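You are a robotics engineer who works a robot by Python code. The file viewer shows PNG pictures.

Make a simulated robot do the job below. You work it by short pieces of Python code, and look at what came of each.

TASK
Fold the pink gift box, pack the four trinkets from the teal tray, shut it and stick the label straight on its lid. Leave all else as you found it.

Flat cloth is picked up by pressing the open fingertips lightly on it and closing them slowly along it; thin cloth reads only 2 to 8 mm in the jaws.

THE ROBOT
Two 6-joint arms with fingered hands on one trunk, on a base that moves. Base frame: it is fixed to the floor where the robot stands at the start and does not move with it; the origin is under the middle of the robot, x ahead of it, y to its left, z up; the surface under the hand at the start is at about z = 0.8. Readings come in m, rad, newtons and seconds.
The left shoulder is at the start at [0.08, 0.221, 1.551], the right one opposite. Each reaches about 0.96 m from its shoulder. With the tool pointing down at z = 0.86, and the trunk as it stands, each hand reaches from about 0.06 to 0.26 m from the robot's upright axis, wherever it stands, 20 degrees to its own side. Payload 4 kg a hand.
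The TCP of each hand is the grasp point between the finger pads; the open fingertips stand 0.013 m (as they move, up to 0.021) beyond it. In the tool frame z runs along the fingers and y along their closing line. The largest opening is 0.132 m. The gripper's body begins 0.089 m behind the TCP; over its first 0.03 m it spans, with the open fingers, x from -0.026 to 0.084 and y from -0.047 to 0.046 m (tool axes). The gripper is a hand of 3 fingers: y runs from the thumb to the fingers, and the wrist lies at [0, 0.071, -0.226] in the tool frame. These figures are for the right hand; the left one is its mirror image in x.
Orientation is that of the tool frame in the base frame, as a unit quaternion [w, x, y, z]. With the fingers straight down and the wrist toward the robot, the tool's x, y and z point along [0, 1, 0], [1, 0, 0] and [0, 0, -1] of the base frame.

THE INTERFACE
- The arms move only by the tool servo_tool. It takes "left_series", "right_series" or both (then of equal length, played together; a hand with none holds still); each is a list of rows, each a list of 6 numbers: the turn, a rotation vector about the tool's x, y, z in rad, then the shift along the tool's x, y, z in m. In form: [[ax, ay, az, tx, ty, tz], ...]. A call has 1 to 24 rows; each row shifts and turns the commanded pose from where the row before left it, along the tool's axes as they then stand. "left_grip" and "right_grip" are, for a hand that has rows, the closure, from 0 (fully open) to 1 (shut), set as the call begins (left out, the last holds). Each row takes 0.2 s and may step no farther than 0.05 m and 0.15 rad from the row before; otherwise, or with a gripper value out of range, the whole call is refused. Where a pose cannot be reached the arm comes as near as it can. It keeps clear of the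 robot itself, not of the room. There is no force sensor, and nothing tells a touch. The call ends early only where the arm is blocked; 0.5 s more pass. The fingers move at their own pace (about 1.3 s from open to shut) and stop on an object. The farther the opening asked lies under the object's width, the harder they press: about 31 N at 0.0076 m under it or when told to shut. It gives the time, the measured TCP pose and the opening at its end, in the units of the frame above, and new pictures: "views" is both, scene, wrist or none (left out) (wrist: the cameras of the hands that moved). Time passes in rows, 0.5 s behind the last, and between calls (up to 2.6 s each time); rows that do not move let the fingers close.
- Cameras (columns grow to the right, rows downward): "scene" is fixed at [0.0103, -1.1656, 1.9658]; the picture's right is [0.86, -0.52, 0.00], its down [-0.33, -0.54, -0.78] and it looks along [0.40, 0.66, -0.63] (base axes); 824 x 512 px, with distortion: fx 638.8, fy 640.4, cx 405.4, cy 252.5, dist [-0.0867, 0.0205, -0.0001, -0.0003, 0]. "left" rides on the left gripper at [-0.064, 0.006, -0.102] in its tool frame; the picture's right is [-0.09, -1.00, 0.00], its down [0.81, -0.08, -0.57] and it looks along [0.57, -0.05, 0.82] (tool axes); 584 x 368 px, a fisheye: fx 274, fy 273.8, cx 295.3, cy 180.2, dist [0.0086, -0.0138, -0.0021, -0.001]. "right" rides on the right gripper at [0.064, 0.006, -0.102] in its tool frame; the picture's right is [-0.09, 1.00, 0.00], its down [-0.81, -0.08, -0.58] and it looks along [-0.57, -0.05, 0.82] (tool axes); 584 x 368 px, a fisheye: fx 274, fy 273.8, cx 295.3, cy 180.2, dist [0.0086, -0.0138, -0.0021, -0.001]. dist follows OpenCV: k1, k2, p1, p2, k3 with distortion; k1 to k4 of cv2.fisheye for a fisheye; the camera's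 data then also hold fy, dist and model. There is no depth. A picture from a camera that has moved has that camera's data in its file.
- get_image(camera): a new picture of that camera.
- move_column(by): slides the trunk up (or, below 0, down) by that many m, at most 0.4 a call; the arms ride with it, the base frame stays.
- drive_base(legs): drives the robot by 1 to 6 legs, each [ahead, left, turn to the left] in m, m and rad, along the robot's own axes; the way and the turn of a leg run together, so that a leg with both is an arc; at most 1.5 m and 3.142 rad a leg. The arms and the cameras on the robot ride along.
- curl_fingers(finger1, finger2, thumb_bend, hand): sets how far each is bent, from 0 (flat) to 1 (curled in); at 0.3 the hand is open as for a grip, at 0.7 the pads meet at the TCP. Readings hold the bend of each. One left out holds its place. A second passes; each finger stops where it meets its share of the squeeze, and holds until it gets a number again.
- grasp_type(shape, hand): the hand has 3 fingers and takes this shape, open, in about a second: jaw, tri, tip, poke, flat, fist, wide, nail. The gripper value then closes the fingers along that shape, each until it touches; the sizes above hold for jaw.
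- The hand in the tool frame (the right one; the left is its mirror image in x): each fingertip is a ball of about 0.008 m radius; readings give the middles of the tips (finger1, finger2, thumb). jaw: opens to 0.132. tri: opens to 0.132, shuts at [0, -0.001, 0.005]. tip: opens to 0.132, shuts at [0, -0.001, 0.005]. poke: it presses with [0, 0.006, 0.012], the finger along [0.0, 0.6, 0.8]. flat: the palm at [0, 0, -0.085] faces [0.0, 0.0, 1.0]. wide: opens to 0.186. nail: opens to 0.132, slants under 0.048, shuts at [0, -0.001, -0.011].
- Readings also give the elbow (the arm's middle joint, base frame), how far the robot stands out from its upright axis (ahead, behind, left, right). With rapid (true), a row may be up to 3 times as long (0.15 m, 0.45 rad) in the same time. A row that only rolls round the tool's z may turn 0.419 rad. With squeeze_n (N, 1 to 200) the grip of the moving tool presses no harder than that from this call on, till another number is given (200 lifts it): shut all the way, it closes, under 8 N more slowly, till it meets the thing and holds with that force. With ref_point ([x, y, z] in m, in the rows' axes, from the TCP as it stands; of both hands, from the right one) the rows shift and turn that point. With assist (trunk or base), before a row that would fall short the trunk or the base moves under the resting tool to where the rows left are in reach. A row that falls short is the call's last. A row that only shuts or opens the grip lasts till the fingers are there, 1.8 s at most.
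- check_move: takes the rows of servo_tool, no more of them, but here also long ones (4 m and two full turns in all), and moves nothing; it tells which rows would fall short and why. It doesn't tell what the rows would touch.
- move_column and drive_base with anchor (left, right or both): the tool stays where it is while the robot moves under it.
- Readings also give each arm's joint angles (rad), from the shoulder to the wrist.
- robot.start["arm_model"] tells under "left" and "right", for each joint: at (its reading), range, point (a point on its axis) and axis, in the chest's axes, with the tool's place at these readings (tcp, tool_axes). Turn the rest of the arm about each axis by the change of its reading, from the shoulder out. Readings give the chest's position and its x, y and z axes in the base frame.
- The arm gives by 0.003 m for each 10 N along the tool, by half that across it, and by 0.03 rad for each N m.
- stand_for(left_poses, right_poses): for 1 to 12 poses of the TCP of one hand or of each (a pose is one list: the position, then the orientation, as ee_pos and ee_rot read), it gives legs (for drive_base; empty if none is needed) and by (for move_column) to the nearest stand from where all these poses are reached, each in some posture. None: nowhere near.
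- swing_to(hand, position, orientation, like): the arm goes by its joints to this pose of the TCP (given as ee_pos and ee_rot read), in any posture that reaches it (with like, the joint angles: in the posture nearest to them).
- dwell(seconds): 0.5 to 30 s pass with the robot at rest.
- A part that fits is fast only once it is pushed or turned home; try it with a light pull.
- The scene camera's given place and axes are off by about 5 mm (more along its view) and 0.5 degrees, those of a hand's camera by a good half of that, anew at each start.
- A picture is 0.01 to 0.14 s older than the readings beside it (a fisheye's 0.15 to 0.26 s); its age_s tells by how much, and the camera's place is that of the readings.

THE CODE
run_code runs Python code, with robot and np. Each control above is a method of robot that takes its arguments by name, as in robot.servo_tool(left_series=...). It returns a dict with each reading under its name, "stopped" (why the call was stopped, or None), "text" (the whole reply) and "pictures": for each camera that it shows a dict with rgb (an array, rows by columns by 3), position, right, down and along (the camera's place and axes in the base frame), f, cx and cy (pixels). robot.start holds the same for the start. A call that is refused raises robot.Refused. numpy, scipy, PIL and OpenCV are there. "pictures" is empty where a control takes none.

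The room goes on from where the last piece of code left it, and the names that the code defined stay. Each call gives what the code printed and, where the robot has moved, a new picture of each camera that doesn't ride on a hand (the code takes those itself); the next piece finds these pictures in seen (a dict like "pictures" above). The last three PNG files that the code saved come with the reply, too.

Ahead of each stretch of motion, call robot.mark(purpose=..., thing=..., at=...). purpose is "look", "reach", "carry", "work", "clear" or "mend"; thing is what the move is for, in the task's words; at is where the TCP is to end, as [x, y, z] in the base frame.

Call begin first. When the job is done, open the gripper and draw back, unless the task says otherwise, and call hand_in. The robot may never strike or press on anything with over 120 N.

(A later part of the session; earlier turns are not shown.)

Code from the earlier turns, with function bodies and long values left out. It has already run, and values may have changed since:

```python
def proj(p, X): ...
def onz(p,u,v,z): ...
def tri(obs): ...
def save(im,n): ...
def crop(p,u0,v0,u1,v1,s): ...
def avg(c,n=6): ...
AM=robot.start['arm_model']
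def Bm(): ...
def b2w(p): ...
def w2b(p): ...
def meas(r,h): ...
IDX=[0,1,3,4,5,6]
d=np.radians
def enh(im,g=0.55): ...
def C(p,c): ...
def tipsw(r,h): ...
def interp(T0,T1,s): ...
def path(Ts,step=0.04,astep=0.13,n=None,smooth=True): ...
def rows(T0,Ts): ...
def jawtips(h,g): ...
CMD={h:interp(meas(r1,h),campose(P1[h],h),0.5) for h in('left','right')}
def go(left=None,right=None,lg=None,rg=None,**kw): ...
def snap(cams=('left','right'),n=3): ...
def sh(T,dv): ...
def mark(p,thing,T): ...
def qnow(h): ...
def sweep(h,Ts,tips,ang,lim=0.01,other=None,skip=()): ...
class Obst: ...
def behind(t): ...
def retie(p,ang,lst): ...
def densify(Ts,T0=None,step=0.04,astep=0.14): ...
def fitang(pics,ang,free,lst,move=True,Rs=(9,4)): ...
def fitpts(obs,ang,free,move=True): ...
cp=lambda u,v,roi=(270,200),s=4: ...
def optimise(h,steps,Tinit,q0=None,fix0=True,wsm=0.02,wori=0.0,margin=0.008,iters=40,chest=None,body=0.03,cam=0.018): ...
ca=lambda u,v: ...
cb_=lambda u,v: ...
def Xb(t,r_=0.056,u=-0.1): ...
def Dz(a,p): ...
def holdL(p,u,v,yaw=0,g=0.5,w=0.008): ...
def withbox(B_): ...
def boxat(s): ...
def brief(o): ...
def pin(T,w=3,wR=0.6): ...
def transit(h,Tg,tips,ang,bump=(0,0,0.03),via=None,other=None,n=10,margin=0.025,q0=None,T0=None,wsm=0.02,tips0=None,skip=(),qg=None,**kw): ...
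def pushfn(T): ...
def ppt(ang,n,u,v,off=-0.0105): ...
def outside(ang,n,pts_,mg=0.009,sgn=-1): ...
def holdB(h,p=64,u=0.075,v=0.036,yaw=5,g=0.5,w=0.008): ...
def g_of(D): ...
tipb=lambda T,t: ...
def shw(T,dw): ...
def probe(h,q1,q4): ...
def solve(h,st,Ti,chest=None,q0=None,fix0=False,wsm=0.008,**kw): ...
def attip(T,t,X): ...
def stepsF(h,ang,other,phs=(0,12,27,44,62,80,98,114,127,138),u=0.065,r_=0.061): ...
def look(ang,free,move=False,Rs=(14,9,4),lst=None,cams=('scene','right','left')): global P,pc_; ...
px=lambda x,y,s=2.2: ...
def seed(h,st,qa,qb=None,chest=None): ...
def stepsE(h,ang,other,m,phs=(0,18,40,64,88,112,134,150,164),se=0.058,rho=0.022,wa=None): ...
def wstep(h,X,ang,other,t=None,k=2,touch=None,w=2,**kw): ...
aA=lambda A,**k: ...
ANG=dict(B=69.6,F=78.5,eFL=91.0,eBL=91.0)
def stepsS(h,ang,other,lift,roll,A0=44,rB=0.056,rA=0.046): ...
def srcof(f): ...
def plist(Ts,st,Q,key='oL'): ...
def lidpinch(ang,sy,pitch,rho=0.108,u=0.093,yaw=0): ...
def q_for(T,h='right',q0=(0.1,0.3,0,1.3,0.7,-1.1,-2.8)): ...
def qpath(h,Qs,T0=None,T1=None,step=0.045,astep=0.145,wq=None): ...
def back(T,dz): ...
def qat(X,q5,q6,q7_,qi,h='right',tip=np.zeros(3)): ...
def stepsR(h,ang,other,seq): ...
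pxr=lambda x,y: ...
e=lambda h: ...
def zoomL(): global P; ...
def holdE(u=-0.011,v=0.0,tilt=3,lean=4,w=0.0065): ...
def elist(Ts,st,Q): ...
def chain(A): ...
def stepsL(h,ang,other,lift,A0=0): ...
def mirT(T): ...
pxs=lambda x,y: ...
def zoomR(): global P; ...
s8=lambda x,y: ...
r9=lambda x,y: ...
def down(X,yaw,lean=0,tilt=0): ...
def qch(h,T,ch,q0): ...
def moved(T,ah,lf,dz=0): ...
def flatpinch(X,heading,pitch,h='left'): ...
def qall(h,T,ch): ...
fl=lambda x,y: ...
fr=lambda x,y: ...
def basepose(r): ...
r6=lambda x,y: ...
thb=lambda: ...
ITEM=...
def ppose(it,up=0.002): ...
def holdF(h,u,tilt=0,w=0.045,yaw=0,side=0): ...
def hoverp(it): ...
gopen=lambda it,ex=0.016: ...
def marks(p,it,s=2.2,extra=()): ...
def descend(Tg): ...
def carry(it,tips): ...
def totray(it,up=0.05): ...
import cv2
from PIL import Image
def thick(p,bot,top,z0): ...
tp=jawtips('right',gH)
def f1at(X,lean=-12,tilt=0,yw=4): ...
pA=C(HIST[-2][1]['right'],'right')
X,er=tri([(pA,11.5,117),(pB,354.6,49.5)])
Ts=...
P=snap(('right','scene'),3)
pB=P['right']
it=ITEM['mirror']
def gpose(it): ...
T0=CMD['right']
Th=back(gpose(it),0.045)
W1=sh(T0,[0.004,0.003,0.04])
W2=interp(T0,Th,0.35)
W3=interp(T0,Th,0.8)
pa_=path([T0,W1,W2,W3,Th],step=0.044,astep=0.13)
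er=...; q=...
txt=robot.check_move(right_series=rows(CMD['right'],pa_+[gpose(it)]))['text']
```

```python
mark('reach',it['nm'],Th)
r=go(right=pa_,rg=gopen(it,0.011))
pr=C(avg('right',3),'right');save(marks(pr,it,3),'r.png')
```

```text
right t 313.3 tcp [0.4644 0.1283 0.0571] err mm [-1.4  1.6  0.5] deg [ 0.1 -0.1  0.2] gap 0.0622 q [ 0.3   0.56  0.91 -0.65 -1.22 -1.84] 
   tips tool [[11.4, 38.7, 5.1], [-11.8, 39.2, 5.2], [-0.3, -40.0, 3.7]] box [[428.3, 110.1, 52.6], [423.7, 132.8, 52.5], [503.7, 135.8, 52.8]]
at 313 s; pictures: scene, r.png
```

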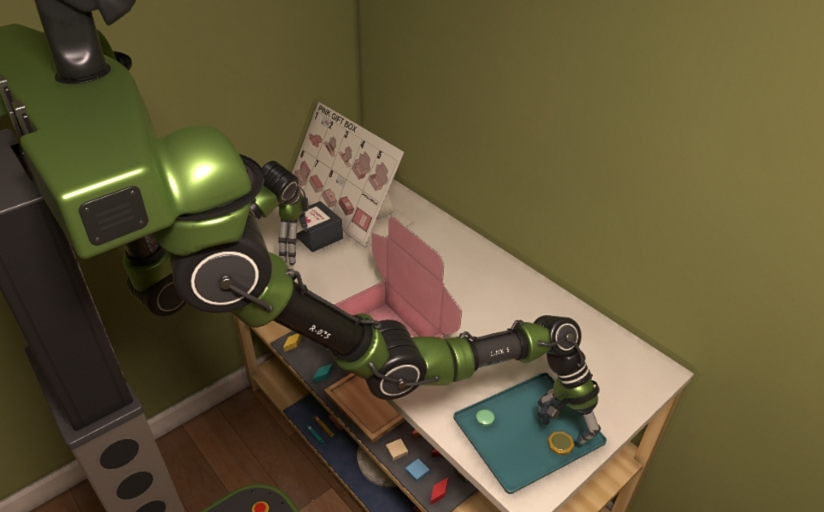

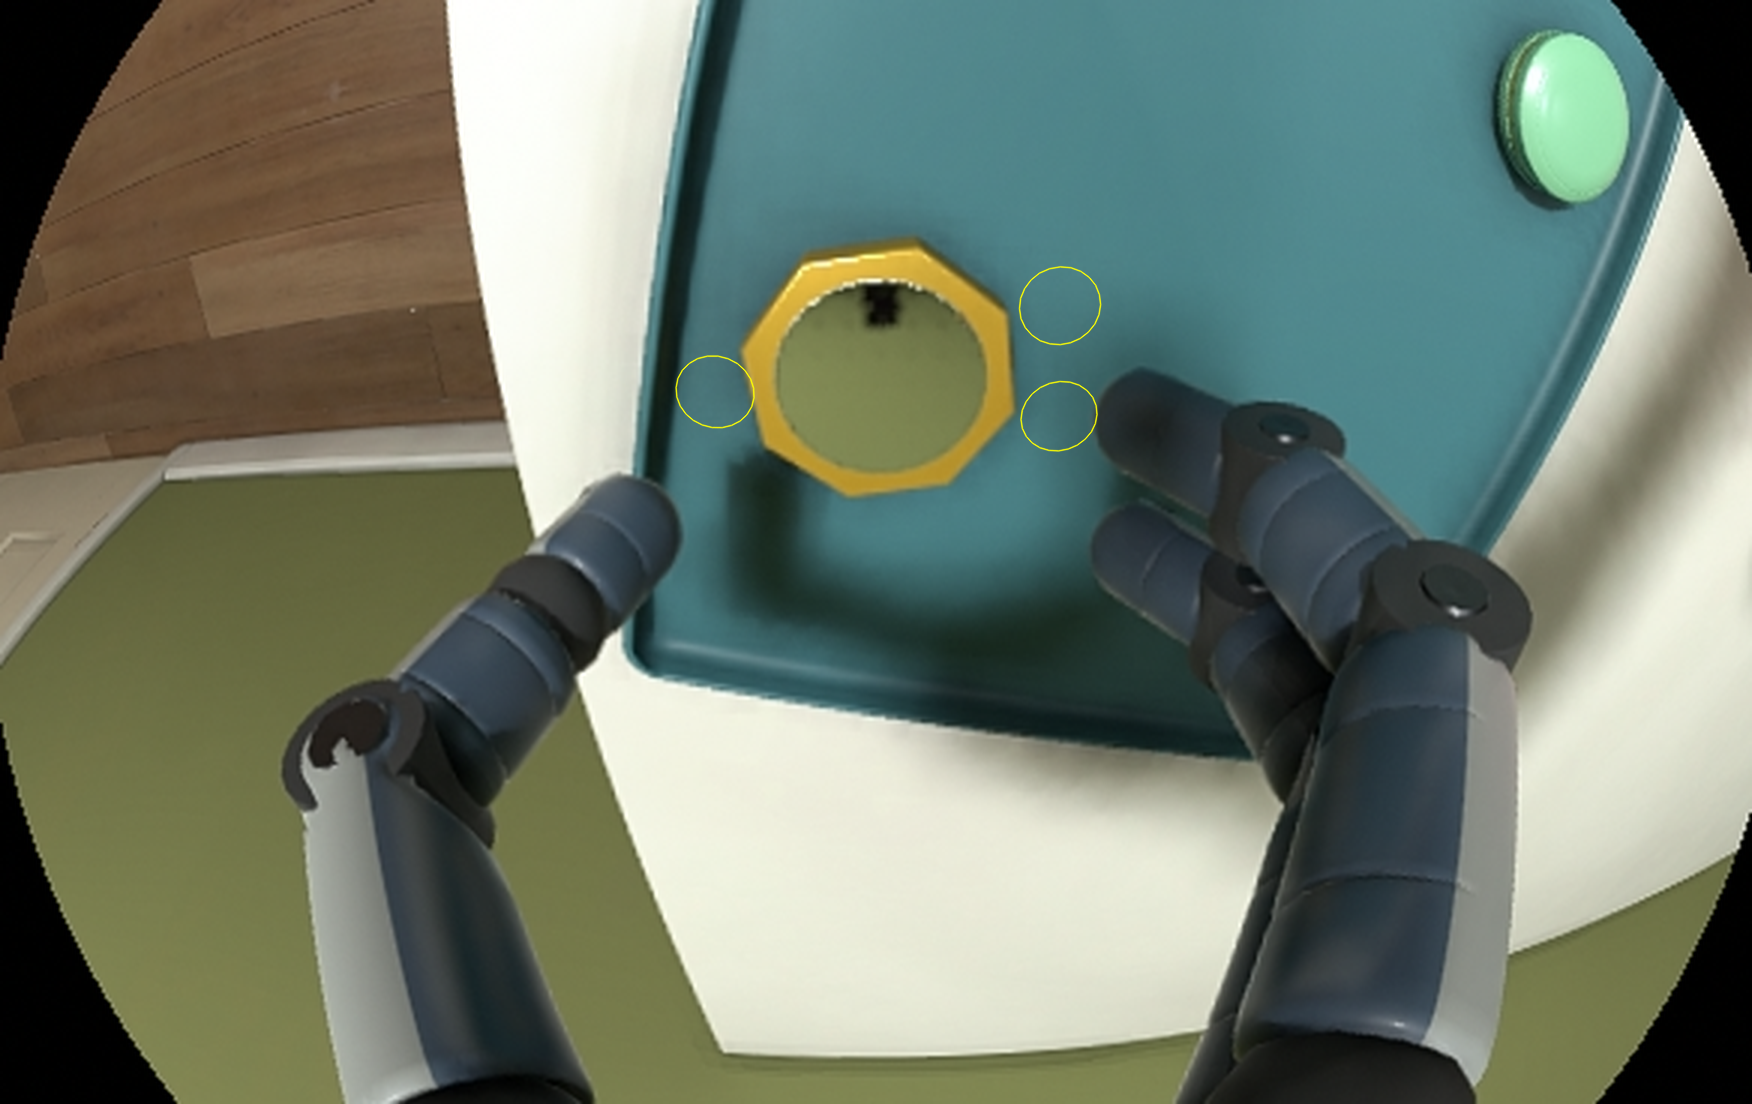

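```python
pts=[(742,353),(805,266),(917,250),(1005,314),(1014,411),(949,484),(850,497),(765,447)]
V=np.array([onz(pr,(u+.5)/3-.5,(v+.5)/3-.5,0.8128) for u,v in pts]);c=V.mean(0);dv=V-c
an=np.degrees(np.arctan2(dv[:,1],dv[:,0]));print(c,np.hypot(dv[:,0],dv[:,1]).round(4),((an+22.5)%45).round(1))
rim=np.array([onz(pr,(u+.5)/3-.5,(v+.5)/3-.5,z) for u,v,z in((676,300,0.8055),(672,400,0.8055),(668,500,0.8055),(656,300,0.814),(648,400,0.814))]);print(rim)
yw=90+((an+22.5)%45).mean();print(yw)
print('thumb',c[:2]-0.040*np.array([np.cos(d(yw)),np.sin(d(yw))]))
```

```text
[ 0.7197 -0.6626  0.8128] [0.0279 0.0278 0.0277 0.0277 0.0278 0.0279 0.0278 0.0281] [18.7 17.8 18.5 18.6 18.9 18.6 18.5 18.5]
[[ 0.7112 -0.7057  0.8055]
 [ 0.7338 -0.7052  0.8055]
 [ 0.7593 -0.7052  0.8055]
 [ 0.7085 -0.708   0.814 ]
 [ 0.7301 -0.7086  0.814 ]]
108.49808756742993
thumb [ 0.7324 -0.7006]
at 313 s; pictures: none, as the robot has not moved
```

```python
cmp_=Bm()@np.array([0.0011,-0.0011,0])
it.update(X=(c[0]+cmp_[0],c[1]+cmp_[1]),yaw=108.5,wd=0.0514,z=0.8125)
Tg=gpose(it);mark('reach',it['nm'],Tg)
r=go(right=descend(Tg),rg=g_of(0.0514+0.016+0.008))
print(tipsw(r,'right'))
pr=C(avg('right',3),'right');save(crop(pr,150,70,450,280,4),'r.png')
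```

```text
right t 314.6 tcp [0.4668 0.1299 0.0136] err mm [-0.8  2.8  2. ] deg [-0.2 -0.1  0. ] gap 0.0566 q [ 0.3   0.62  0.67 -0.7  -1.05 -1.78] 
   tips tool [[11.2, 37.0, 5.2], [-12.5, 36.8, 5.9], [0.0, -37.6, 3.9]] box [[433.4, 110.2, 9.1], [428.0, 133.2, 8.3], [503.2, 138.8, 9.1]]
[[ 0.6991 -0.6313  0.815 ]
 [ 0.7216 -0.624   0.8142]
 [ 0.7334 -0.6985  0.815 ]]
at 315 s; pictures: scene, r.png
```

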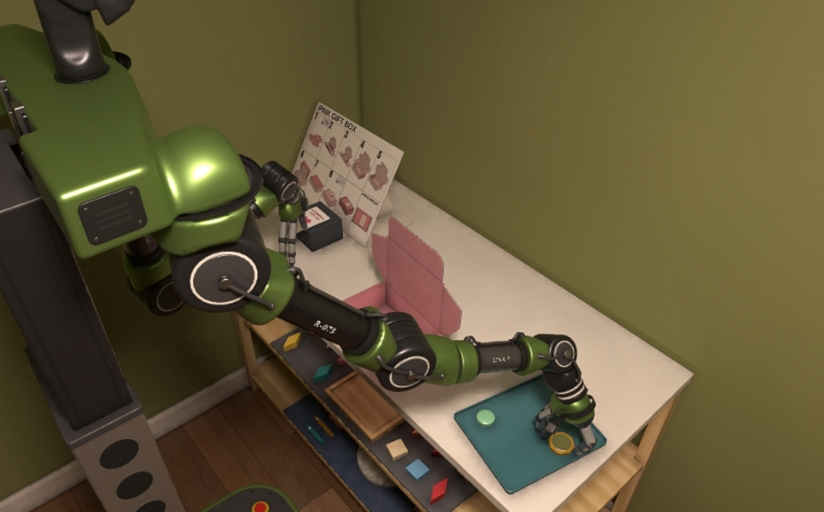

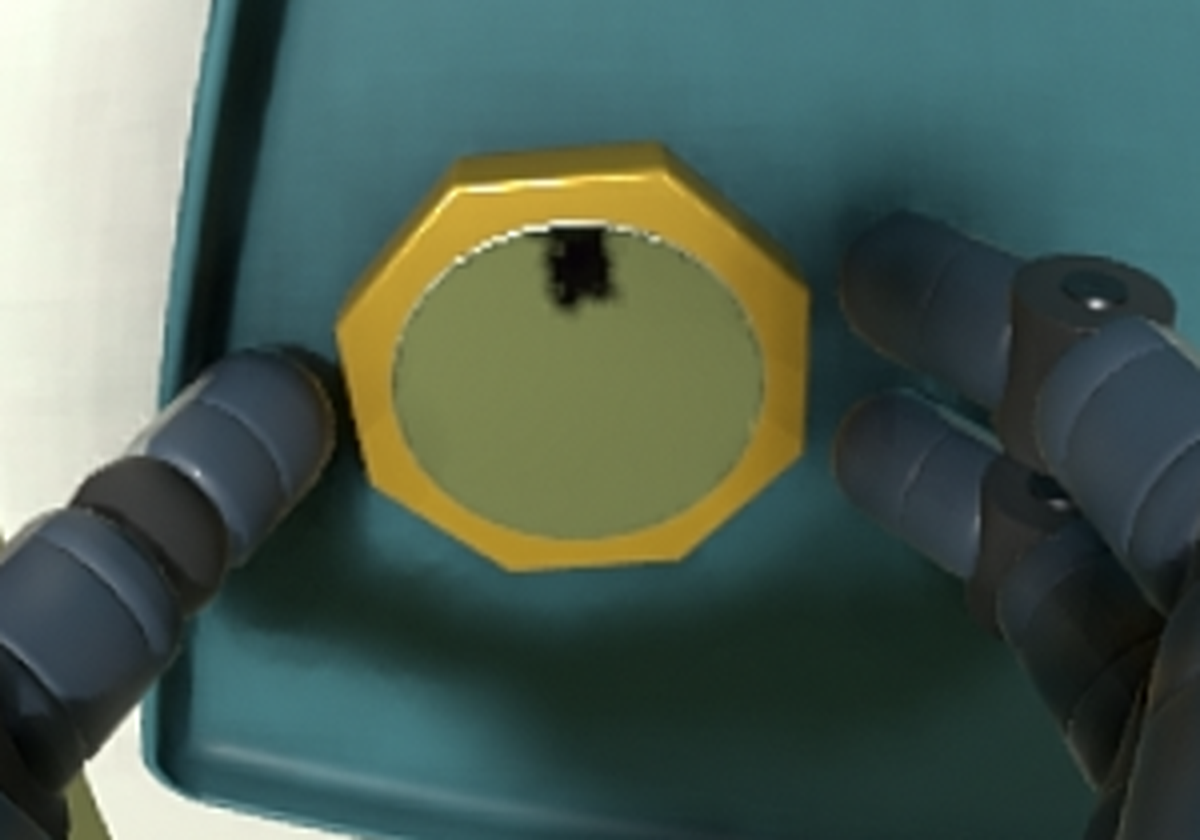

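```python
prH=None
pN=pr
import copy
# hover picture was overwritten; rebuild its rays from stored V (on z=.8128) and the hover camera place
Mh=Th.copy()
print([k for k in seen])
ptsN=[(336,328),(459,193),(663,176),(809,291),(803,455),(682,560),(511,573),(369,484)]
for z in(0.809,0.811,0.8128,0.815):
    VN=np.array([onz(pN,150+(u+.5)/4-.5,70+(v+.5)/4-.5,z) for u,v in ptsN]);cN=VN.mean(0);print(z,cN.round(4),np.hypot(*(VN-cN)[:,:2].T).mean().round(5))
print(np.hypot(*(V-c)[:,:2].T).mean(),pN['position'])
for z in (0.804,0.8055):
    print(thick(pN,(150+458.5/4-.5,70+159/4-.5),(150+459.5/4-.5,70+192/4-.5),z),thick(pN,(150+660/4-.5,70+142/4-.5),(150+664/4-.5,70+175/4-.5),z))
tw=tipsw(r,'right');im=crop(pN,150,70,450,280,4).copy()
for X in tw:
    m=proj(pN,X[None])[0];rr=274*0.008/np.linalg.norm(X-pN['position'])
    cv2.circle(im,(int(((m[0]-150+.5)*4)*8),int(((m[1]-70+.5)*4)*8)),int(rr*4*8),(255,0,0),1,cv2.LINE_AA,3)
save(im,'r.png')
```

```text
['scene']
0.809 [ 0.722 -0.662  0.809] 0.02872
0.811 [ 0.7208 -0.6623  0.811 ] 0.02818
0.8128 [ 0.7197 -0.6626  0.8128] 0.0277
0.815 [ 0.7183 -0.6629  0.815 ] 0.02711
0.027812044746723406 [ 0.6562 -0.6789  0.9162]
(array([ 0.4827,  0.1054, -0.0019]), np.float64(9.2), np.float64(0.9)) (array([ 0.4616,  0.1005, -0.0019]), np.float64(9.8), np.float64(0.4))
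(array([ 0.4827,  0.1049, -0.0004]), np.float64(9.1), np.float64(0.9)) (array([ 0.4618,  0.1   , -0.0004]), np.float64(9.7), np.float64(0.4))
at 315 s; pictures: r.png
```

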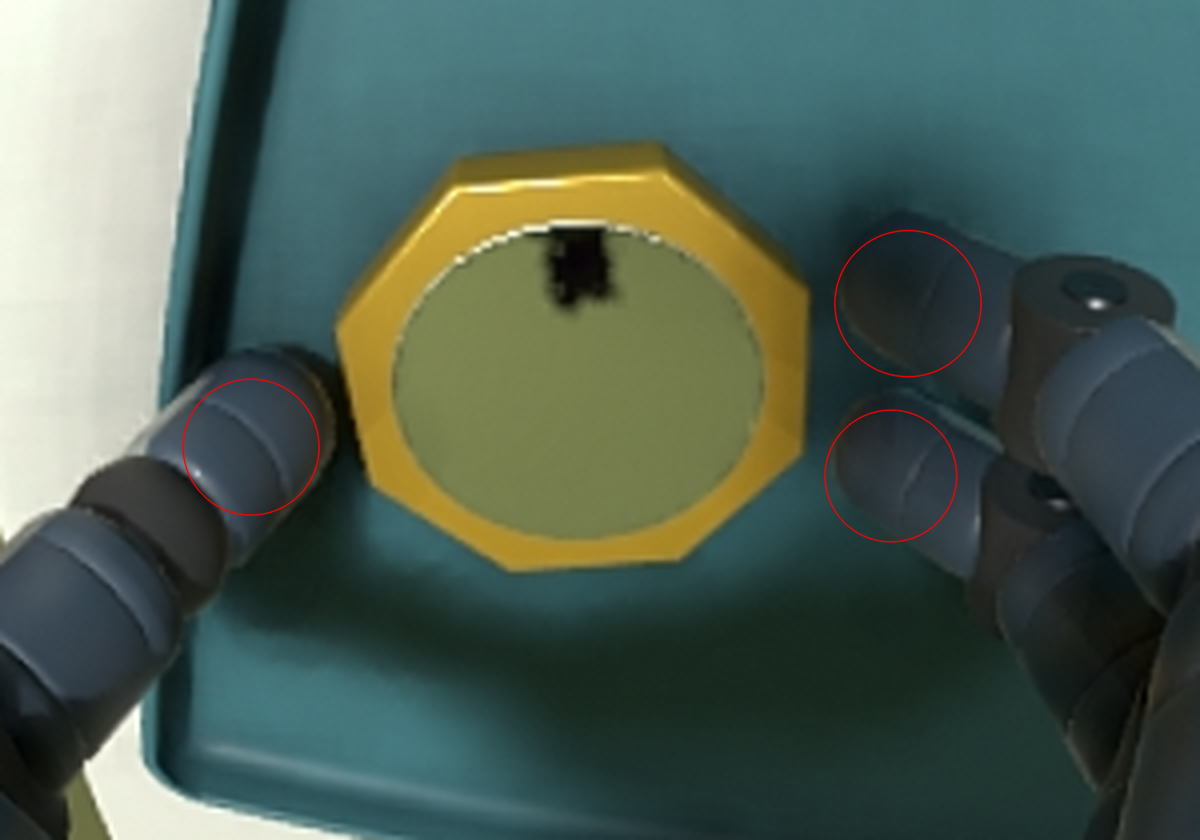

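```python
T=sh(CMD['right'],[0,-0.001,-0.0035])
r=go(right=[T]);print(tipsw(r,'right'))
pr=C(avg('right',3),'right');save(crop(pr,150,70,450,280,4),'r.png')
```

```text
right t 315.3 tcp [0.4664 0.1299 0.0133] err mm [-1.2  3.9  5.2] deg [ 0.1 -0.3 -0.1] gap 0.0574 q [ 0.3   0.62  0.67 -0.7  -1.04 -1.77] 
   tips tool [[11.2, 37.0, 5.2], [-12.5, 36.8, 5.9], [-0.5, -37.8, 4.4]] box [[433.0, 110.3, 8.6], [427.6, 133.4, 7.8], [502.9, 139.3, 8.4]]
[[ 0.6992 -0.6309  0.8145]
 [ 0.7217 -0.6236  0.8137]
 [ 0.7339 -0.6982  0.8143]]
at 315 s; pictures: scene, r.png
```

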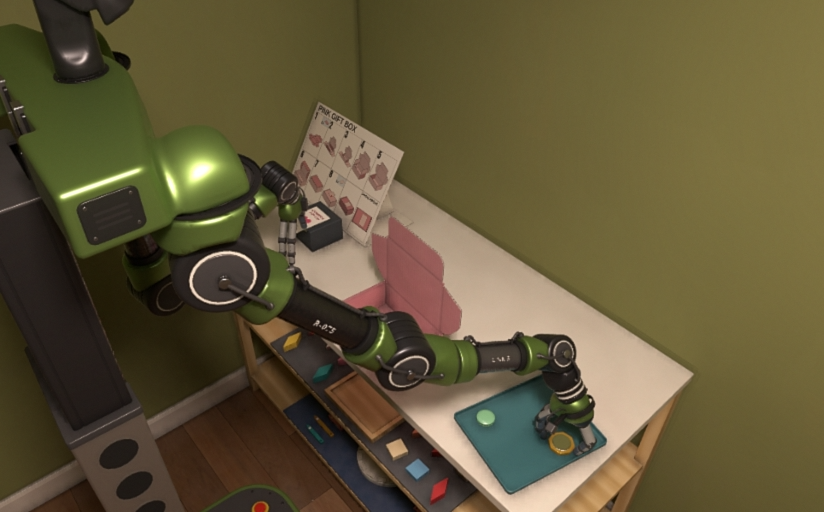

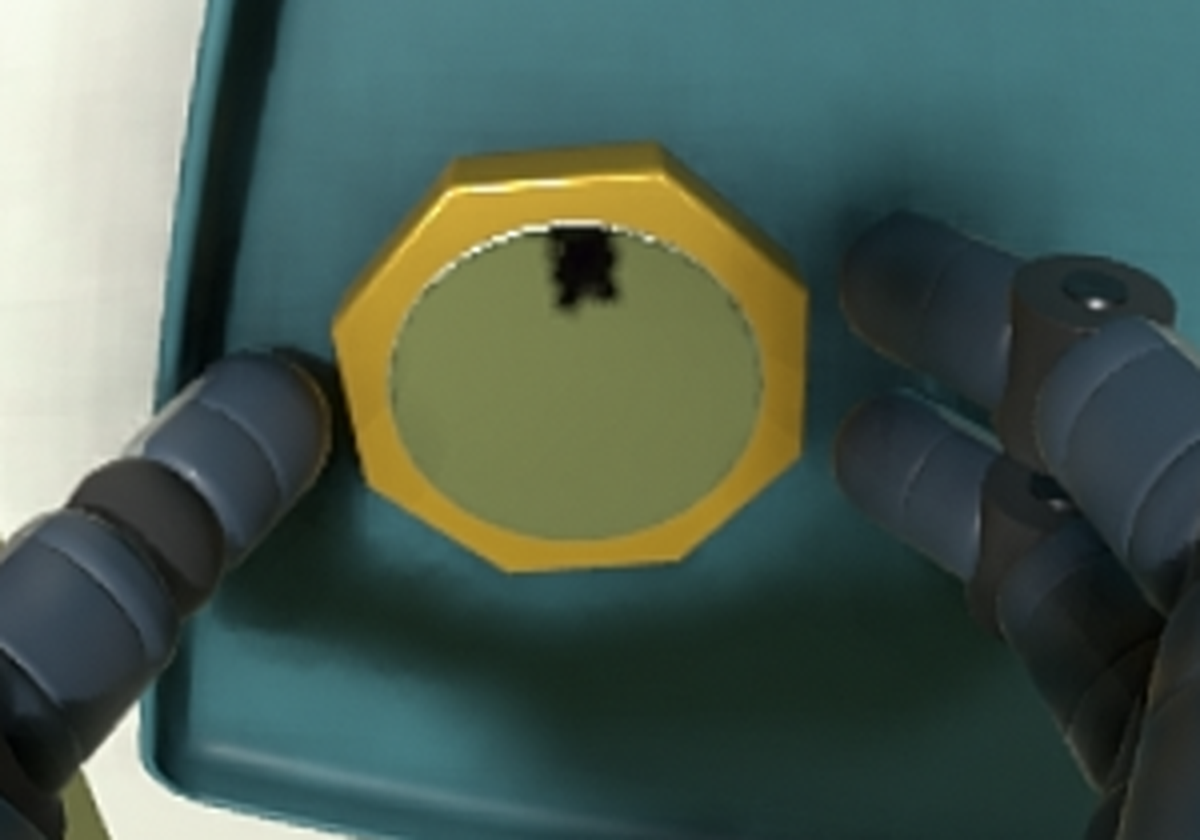

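```python
print(r['text'][:400]);print(r['right_joint angles'],AM['right']['range'])
print(q_for(CMD['right'],'right',qnow('right')),q_for(meas(r,'right'),'right',qnow('right')))
print(r['chest position'])
print(robot.check_move(right_series=rows(CMD['right'],[sh(CMD['right'],[0,0,-0.002]),sh(CMD['right'],[0,0,-0.008]),sh(CMD['right'],[0,0,-0.015])]))['text'])
```

```text
t: 315.3
left_ee_pos: [0.4573, 0.0861, 0.9573]
left_ee_rot: [0.0, 0.939, -0.343, 0.003]
left_finger_gap: 0.1313
left_shape: jaw
left_bend: [0.3, 0.3, 0.3]
left_fingertips: [[-0.0119, 0.0741, 0.0054], [0.0128, 0.074, 0.0054], [-0.0004, -0.0756, 0.0047]]
left_joint angles: [0.161, -0.066, 0.0, 2.035, -0.361, -1.365, -2.602]
left_elbow: [0.0924, -0.0652, 1.0871]
right_ee_pos: [0.7215, -0.6625, 0.8192
[0.3, 0.616, 0.0, 0.668, -0.705, -1.042, -1.768] [[-1.8675, 1.8675], [-1.15192, 2.16421], [0.0, 0.0], [0.03491, 2.56563], [-2.86234, 2.86234], [-2.00713, 2.00713], [-3.00197, 3.00197]]
(array([ 0.3  ,  0.616,  0.668, -0.705, -1.042, -1.768]), np.float64(1.6653345369377348e-15)) (array([ 0.2943,  0.6215,  0.6733, -0.7079, -1.0537, -1.7672]), np.float64(2.4424906541753444e-14))
[0.0347, -0.2974, 1.4624]
every row is in reach
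right fingertips at the last pose, as now bent (base frame): [[0.695, -0.631, 0.795], [0.718, -0.624, 0.794], [0.73, -0.699, 0.795]]
at 315 s; pictures: scene
```

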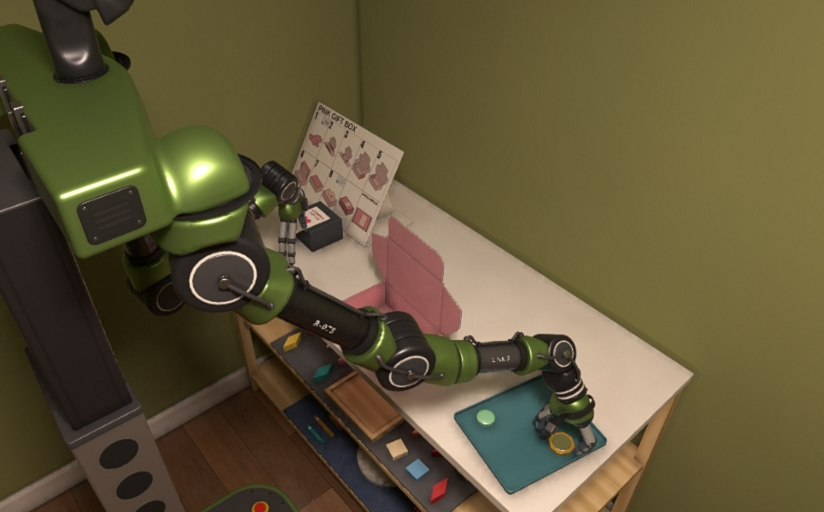

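```python
T=sh(CMD['right'],[0,0,0.0025])
r=go(right=[T]*6,rg=1.0,squeeze_n=2.5);print(tipsw(r,'right'))
pr=C(avg('right',3),'right');save(crop(pr,150,70,450,280,4),'r.png')
```

```text
right t 316.6 tcp [0.4675 0.1278 0.0122] err mm [-0.   1.8  1.6] deg [ 0.1 -0.2  0. ] gap 0.0506 q [ 0.3   0.61  0.68 -0.7  -1.05 -1.78] 
   tips tool [[11.7, 30.9, 5.1], [-11.8, 30.5, 6.3], [-0.2, -35.8, 2.8]] box [[440.2, 109.1, 7.5], [435.0, 132.0, 6.3], [502.2, 136.5, 8.9]]
[[ 0.6986 -0.6382  0.8134]
 [ 0.721  -0.631   0.8122]
 [ 0.7311 -0.6976  0.8148]]
at 317 s; pictures: scene, r.png
```

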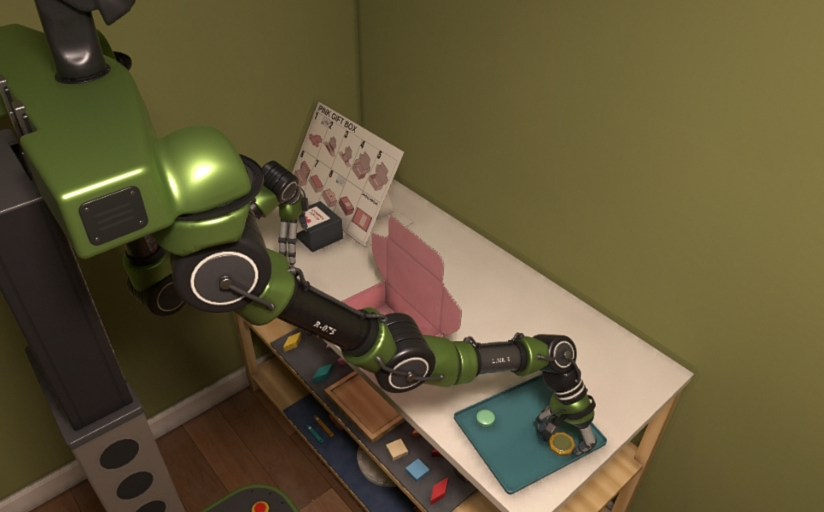

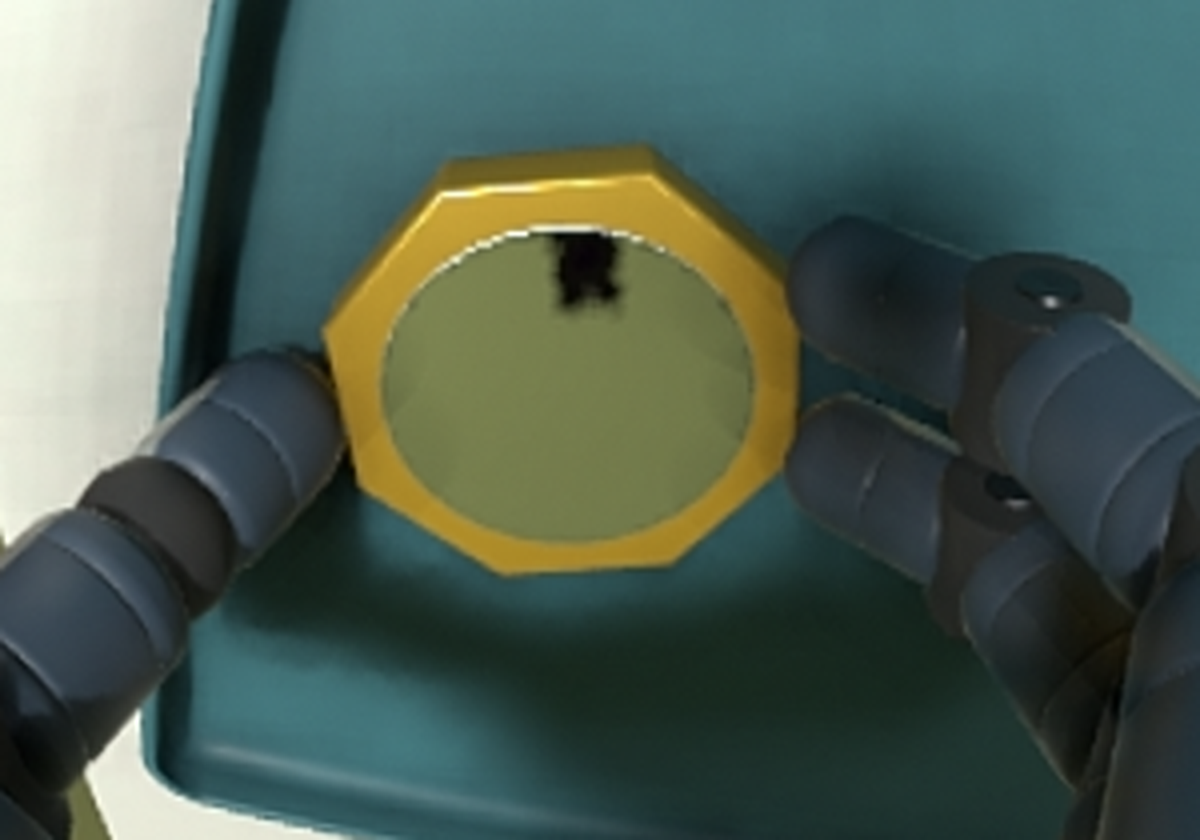

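```python
T=sh(CMD['right'],[-0.002,0,-0.003])
r=go(right=[T,T]);print(tipsw(r,'right'))
pr=C(avg('right',3),'right');save(crop(pr,150,70,450,280,4),'r.png')
```

```text
right t 317.3 tcp [0.4664 0.1291 0.0126] err mm [0.9 3.1 5. ] deg [ 0.2 -0.3  0. ] gap 0.0509 q [ 0.3   0.61  0.67 -0.7  -1.04 -1.77] 
   tips tool [[11.7, 30.9, 5.1], [-11.8, 30.5, 6.3], [-0.2, -35.8, 2.8]] box [[439.1, 110.4, 7.8], [433.9, 133.3, 6.7], [501.1, 137.8, 9.4]]
[[ 0.6998 -0.637   0.8137]
 [ 0.7222 -0.6299  0.8126]
 [ 0.7323 -0.6964  0.8153]]
at 317 s; pictures: scene, r.png
```

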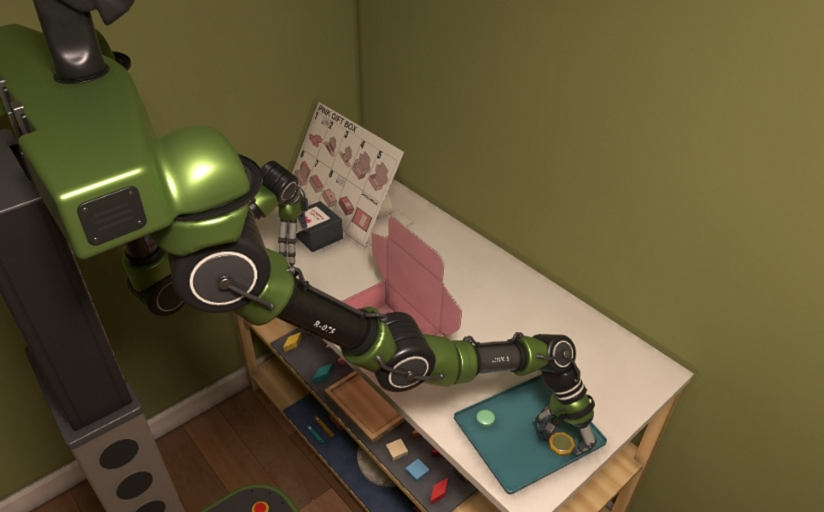

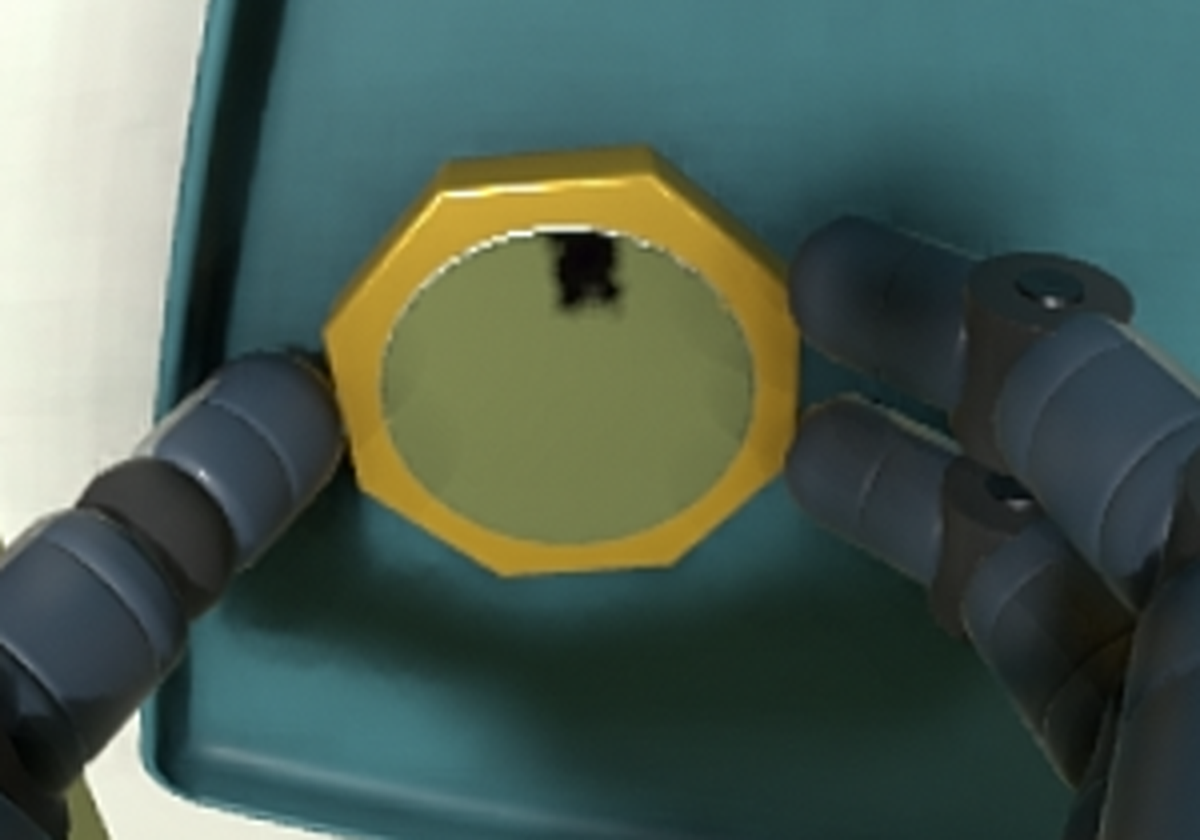

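```python
ref=pr['rgb'].copy()
T0=sh(CMD['right'],[0,0,0.004]);Tp=ppose(it,0.003);Th=hoverp(it)
Tm=interp(T0,Th,0.45);Tm[:3,3]=b2w([0.215,0.022,0.05]);W2=interp(T0,Th,0.2);W2[:3,3]=b2w([0.36,0.105,0.046])
leg1=[sh(T0,[0,0,0.010]),sh(T0,[-0.012,0,0.028])];leg1+=path([leg1[-1],W2,Tm],step=0.046)
tips=jawtips('right',g_of(0.067))
W3=interp(Tm,Th,0.6);W3[:3,3]=b2w([0.172,0.008,0.108]);W4=sh(Th,[0,0,0]);W4[:3,3]=b2w([0.09,0.008,0.120]);W5=Th.copy();W5[:3,3]=b2w([0.0,0.01,0.098]);W6=interp(Th,Tp,0.6);W6[:3,3]=b2w([it['to'][0]+0.003,it['to'][1],0.045])
leg2=path([Tm,W3,W4,W5,W6],step=0.046)+[sh(Tp,[0,0,0.008]),Tp]
print(len(leg1),len(leg2),brief(sweep('right',leg1[2:]+leg2,tips,ANG,0.025)))
q=qnow('right')
for T in leg1+leg2: qn,er=q_for(T,'right',q);print(w2b(T[:3,3]).round(3),qn.round(2),(qn-q).round(2));q=qn
print(robot.check_move(right_series=rows(CMD['right'],leg1+leg2))['text'])
```

```text
8 9 tray:f1_tip=22@0 oR:f1_tip=22@7 sR:f1_tip=22@7 lid:knob=19@13 base:f1_tip=0@14 eFL:f1_1=20@14 eBL:f2_1=19@14 oL:f2_1=24@14 sL:f2_1=18@13 iL:f1_1=18@14 table:f1_tip=2@14
Traceback (most recent call last):
  File "code238", line 10, in <module>
    for T in leg1+leg2: qn,er=q_for(T,'right',q);print(w2b(T[:3,3]).round(3),qn.round(2),(qn-q).round(2));q=qn
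                                                                                          ~~^~
ValueError: operands could not be broadcast together with shapes (6,) (7,)
at 317 s; pictures: none, as the robot has not moved
```

```python
q=np.array(qnow('right'))[IDX]
for T in leg1+leg2: qn,er=q_for(T,'right',q);print(w2b(T[:3,3]).round(3),qn.round(2),(qn-q).round(2));q=qn
txt=robot.check_move(right_series=rows(CMD['right'],leg1+leg2))['text'];print(txt)
def shift(a,b,roi):
    u0,v0,u1,v1=roi
    f=lambda im:np.clip((im[v0:v1,u0:u1,0].astype(np.float32)-im[v0:v1,u0:u1,2])/(im[v0:v1,u0:u1].sum(2)+20),0,0.25).astype(np.float32)
    return cv2.phaseCorrelate(f(a),f(b))
if txt.startswith('every'):
    mark('carry',it['nm'],Tp)
    r=go(right=leg1)
    pr=C(avg('right',1),'right');print(shift(ref,pr['rgb'],(225,95,360,225)))
    a=np.array(Image.fromarray(ref[70:280,150:450]).resize((900,630),Image.LANCZOS));b=crop(pr,150,70,450,280,3)
    save(np.hstack([a,b]),'r.png')
```

```text
[0.466 0.126 0.022] [ 0.3   0.59  0.76 -0.68 -1.09 -1.81] [-0.   -0.03  0.09  0.02 -0.05 -0.05]
[0.454 0.126 0.04 ] [ 0.28  0.55  0.88 -0.66 -1.17 -1.85] [-0.02 -0.04  0.12  0.02 -0.08 -0.04]
[0.41  0.119 0.043] [ 0.2   0.47  1.02 -0.66 -1.24 -1.82] [-0.07 -0.08  0.14  0.   -0.07  0.03]
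[0.368 0.107 0.046] [ 0.13  0.4   1.14 -0.66 -1.31 -1.77] [-0.07 -0.07  0.12 -0.   -0.06  0.04]
[0.328 0.093 0.047] [ 0.06  0.33  1.24 -0.67 -1.37 -1.72] [-0.08 -0.07  0.1  -0.01 -0.06  0.05]
[0.289 0.073 0.049] [-0.02  0.27  1.34 -0.68 -1.43 -1.67] [-0.08 -0.07  0.1  -0.01 -0.06  0.05]
[0.251 0.05  0.05 ] [-0.11  0.2   1.43 -0.69 -1.49 -1.61] [-0.09 -0.07  0.09 -0.01 -0.06  0.06]
[0.215 0.022 0.05 ] [-0.2   0.14  1.51 -0.7  -1.55 -1.54] [-0.09 -0.06  0.08 -0.01 -0.06  0.07]
[0.192 0.012 0.093] [-0.27  0.1   1.67 -0.71 -1.65 -1.54] [-0.06 -0.04  0.16 -0.01 -0.1  -0.01]
[0.16  0.007 0.112] [-0.35  0.1   1.72 -0.73 -1.71 -1.49] [-0.08 -0.    0.05 -0.02 -0.06  0.05]
[0.115 0.008 0.119] [-0.45  0.14  1.69 -0.75 -1.75 -1.41] [-0.1   0.04 -0.03 -0.02 -0.05  0.09]
[0.069 0.008 0.119] [-0.54  0.19  1.62 -0.76 -1.79 -1.32] [-0.09  0.06 -0.08 -0.01 -0.03  0.09]
[0.022 0.009 0.108] [-0.62  0.27  1.49 -0.75 -1.8  -1.22] [-0.08  0.07 -0.13  0.01 -0.01  0.1 ]
[-0.01   0.011  0.089] [-0.66  0.35  1.32 -0.73 -1.8  -1.11] [-0.04  0.08 -0.17  0.03 -0.    0.11]
[-0.029  0.014  0.045] [-0.67  0.47  1.   -0.66 -1.76 -0.94] [-0.01  0.13 -0.31  0.07  0.04  0.17]
[-0.032  0.013  0.023] [-0.66  0.57  0.78 -0.6  -1.73 -0.84] [ 0.01  0.1  -0.23  0.06  0.03  0.1 ]
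[-0.032  0.013  0.015] [-0.66  0.58  0.73 -0.6  -1.71 -0.82] [ 0.    0.01 -0.05  0.    0.03  0.02]
every row is in reach
right fingertips at the last pose, as now bent (base frame): [[0.549, -0.145, 0.816], [0.573, -0.142, 0.818], [0.569, -0.21, 0.819]]
right t 319.6 tcp [0.2133 0.0231 0.0514] err mm [-1.7  1.1  1.4] deg [-0.1 -0.1 -0.3] gap 0.0504 q [-0.2   0.13  1.51 -0.69 -1.56 -1.53] 
   tips tool [[11.7, 30.9, 5.1], [-11.8, 30.5, 6.3], [-0.4, -35.1, 3.4]] box [[185.8, 5.0, 45.3], [180.7, 28.0, 46.7], [247.2, 32.0, 47.8]]
((1.2333974533038372, 0.26748715991077177), 0.896561085474671)
at 320 s; pictures: scene, r.png
```

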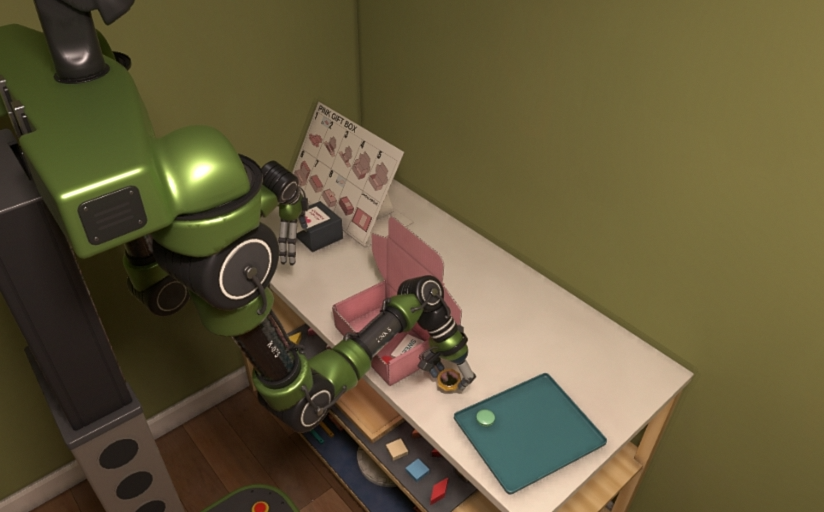

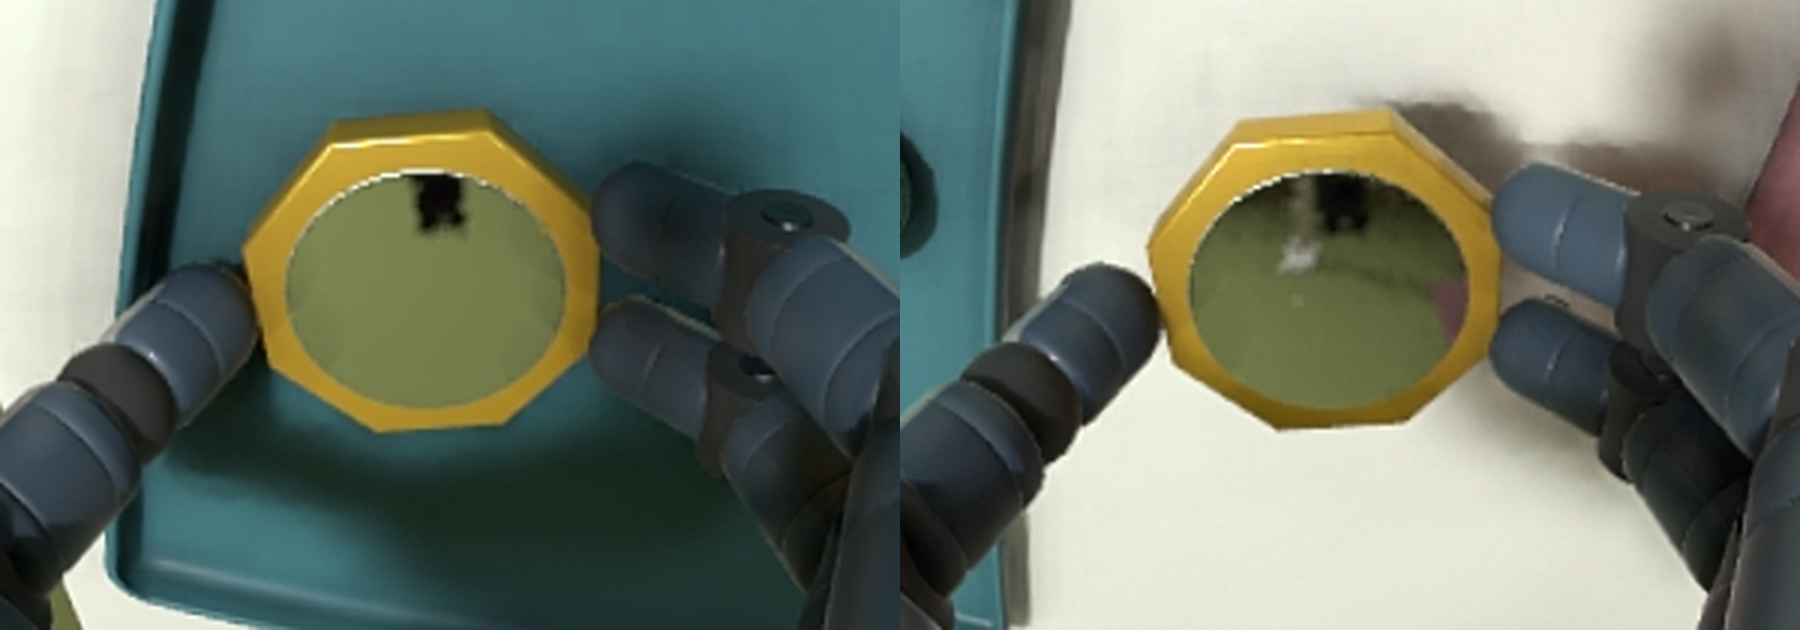

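```python
r=go(right=leg2)
pr=C(avg('right',1),'right');print(shift(ref,pr['rgb'],(225,95,360,225)))
save(enh(crop(pr,0,0,584,368,2.5),0.8),'r.png')
```

```text
right t 322.7 tcp [-0.0336  0.0158  0.0161] err mm [-1.6  2.3  1.5] deg [-0.1  0.1  0.1] gap 0.0505 q [-0.66  0.57  0.75 -0.59 -1.71 -0.83] 
   tips tool [[11.7, 30.9, 5.1], [-11.8, 30.5, 6.3], [-0.4, -34.5, 4.0]] box [[-64.1, 3.5, 9.9], [-64.5, 27.0, 11.1], [0.8, 17.8, 12.1]]
((1.1602294878458537, 0.4141224982855789), 0.7042038669246051)
at 323 s; pictures: scene, r.png
```

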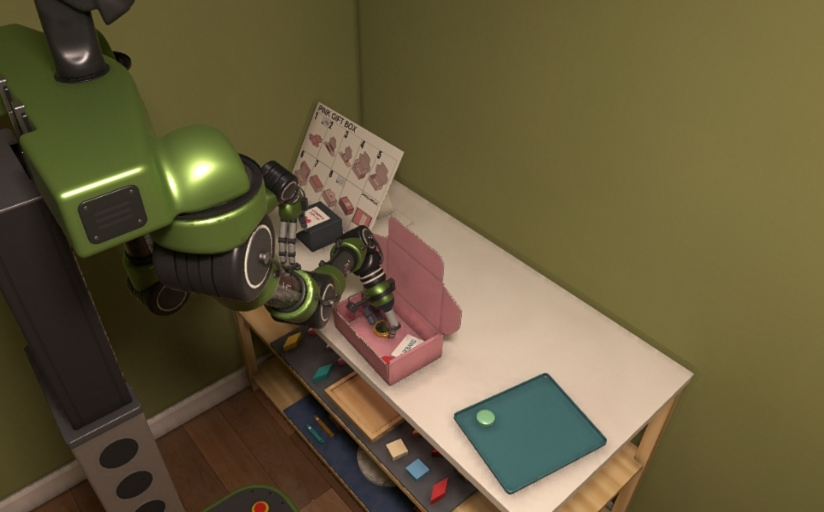

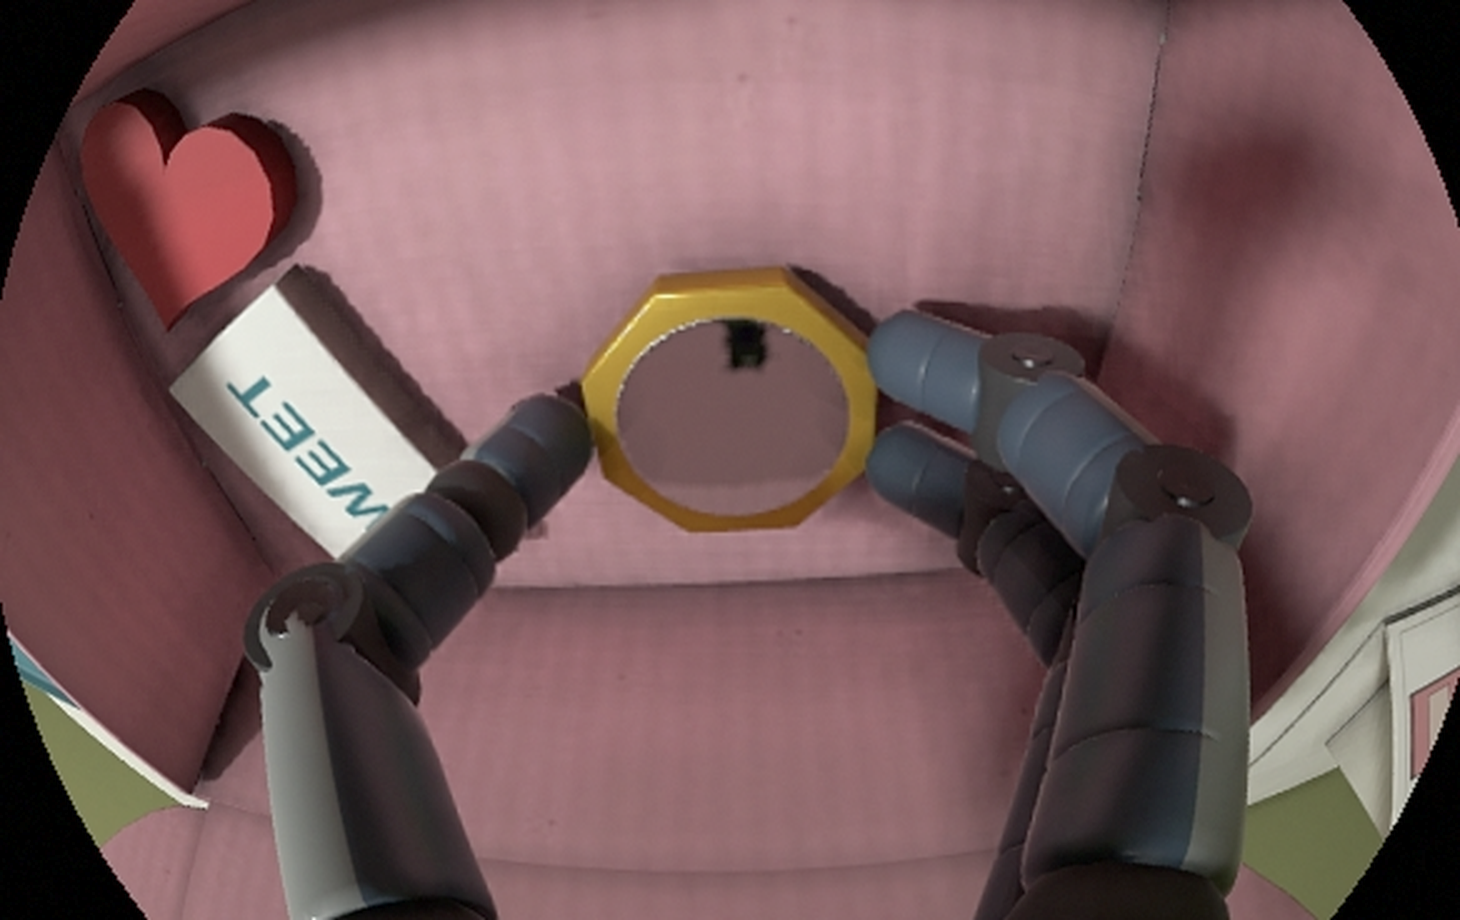

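```python
print('heart',[w2b(onz(pr,u/2.5,v/2.5,z)).round(4) for u,v,z in((138,88,0.8059),(120,101,0.8149),(82,165,0.8149),(168,330,0.8149),(296,190,0.8059))])
LASTIT=it;it=ITEM['mac'];it.update(to=(-0.036,-0.043),pl=-3,pyaw=92,z=0.8135,tilt=-1.0)
T0=CMD['right'];Th=back(gpose(it),0.045);print(w2b(Th[:3,3]))
W1=interp(T0,hoverp(LASTIT),0.6);W1[:3,3]=b2w([-0.022,0.01,0.06]);W2=hoverp(LASTIT);W2[:3,3]=b2w([0.05,0.005,0.108]);W3=interp(W2,Th,0.4);W3[:3,3]=b2w([0.17,0.005,0.112])
pa_=[T0,sh(T0,[0,0,0.002]),sh(T0,[0,0,0.018])];pa_+=path([pa_[-1],W1,W2,W3,Th],step=0.043,astep=0.135)
gr=g_of(0.0514+0.016+0.008)
print(len(pa_),brief(sweep('right',pa_[2:],jawtips('right',gr),ANG,0.02)))
txt=robot.check_move(right_series=rows(CMD['right'],pa_+[gpose(it)]))['text'];print(txt)
if txt.startswith('every'):
    mark('clear',LASTIT['nm'],pa_[3]);r=go(right=pa_,rg=gr,squeeze_n=10)
    pr=C(avg('right',3),'right');save(marks(pr,it,2.5),'r.png')
```

```text
heart [array([ 0.0762, -0.0681,  0.    ]), array([ 0.0727, -0.0671,  0.009 ]), array([ 0.0908, -0.0592,  0.009 ]), array([ 0.0831, -0.0175,  0.009 ]), array([ 0.0428, -0.0363,  0.    ])]
[0.3211 0.0397 0.0576]
14 base:f1_tip=18@0 lid:knob=19@0 sL:f1_1=18@0 iL:f1_1=18@0
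every row is in reach
right fingertips at the last pose, as now bent (base frame): [[0.586, -0.525, 0.815], [0.594, -0.502, 0.815], [0.652, -0.536, 0.814]]
right t 327.5 tcp [0.3209 0.0394 0.0598] err mm [-0.2 -0.3  2.2] deg [-0.   0.2 -0.1] gap 0.0587 q [ 0.12  0.09  1.6  -0.26 -1.05 -2.72] 
   tips tool [[11.9, 36.6, 3.6], [-11.4, 36.8, 4.7], [-0.3, -39.0, 4.3]] box [[316.3, 1.2, 56.9], [295.0, 10.8, 55.9], [337.0, 74.9, 54.7]]
at 328 s; pictures: scene, r.png
```

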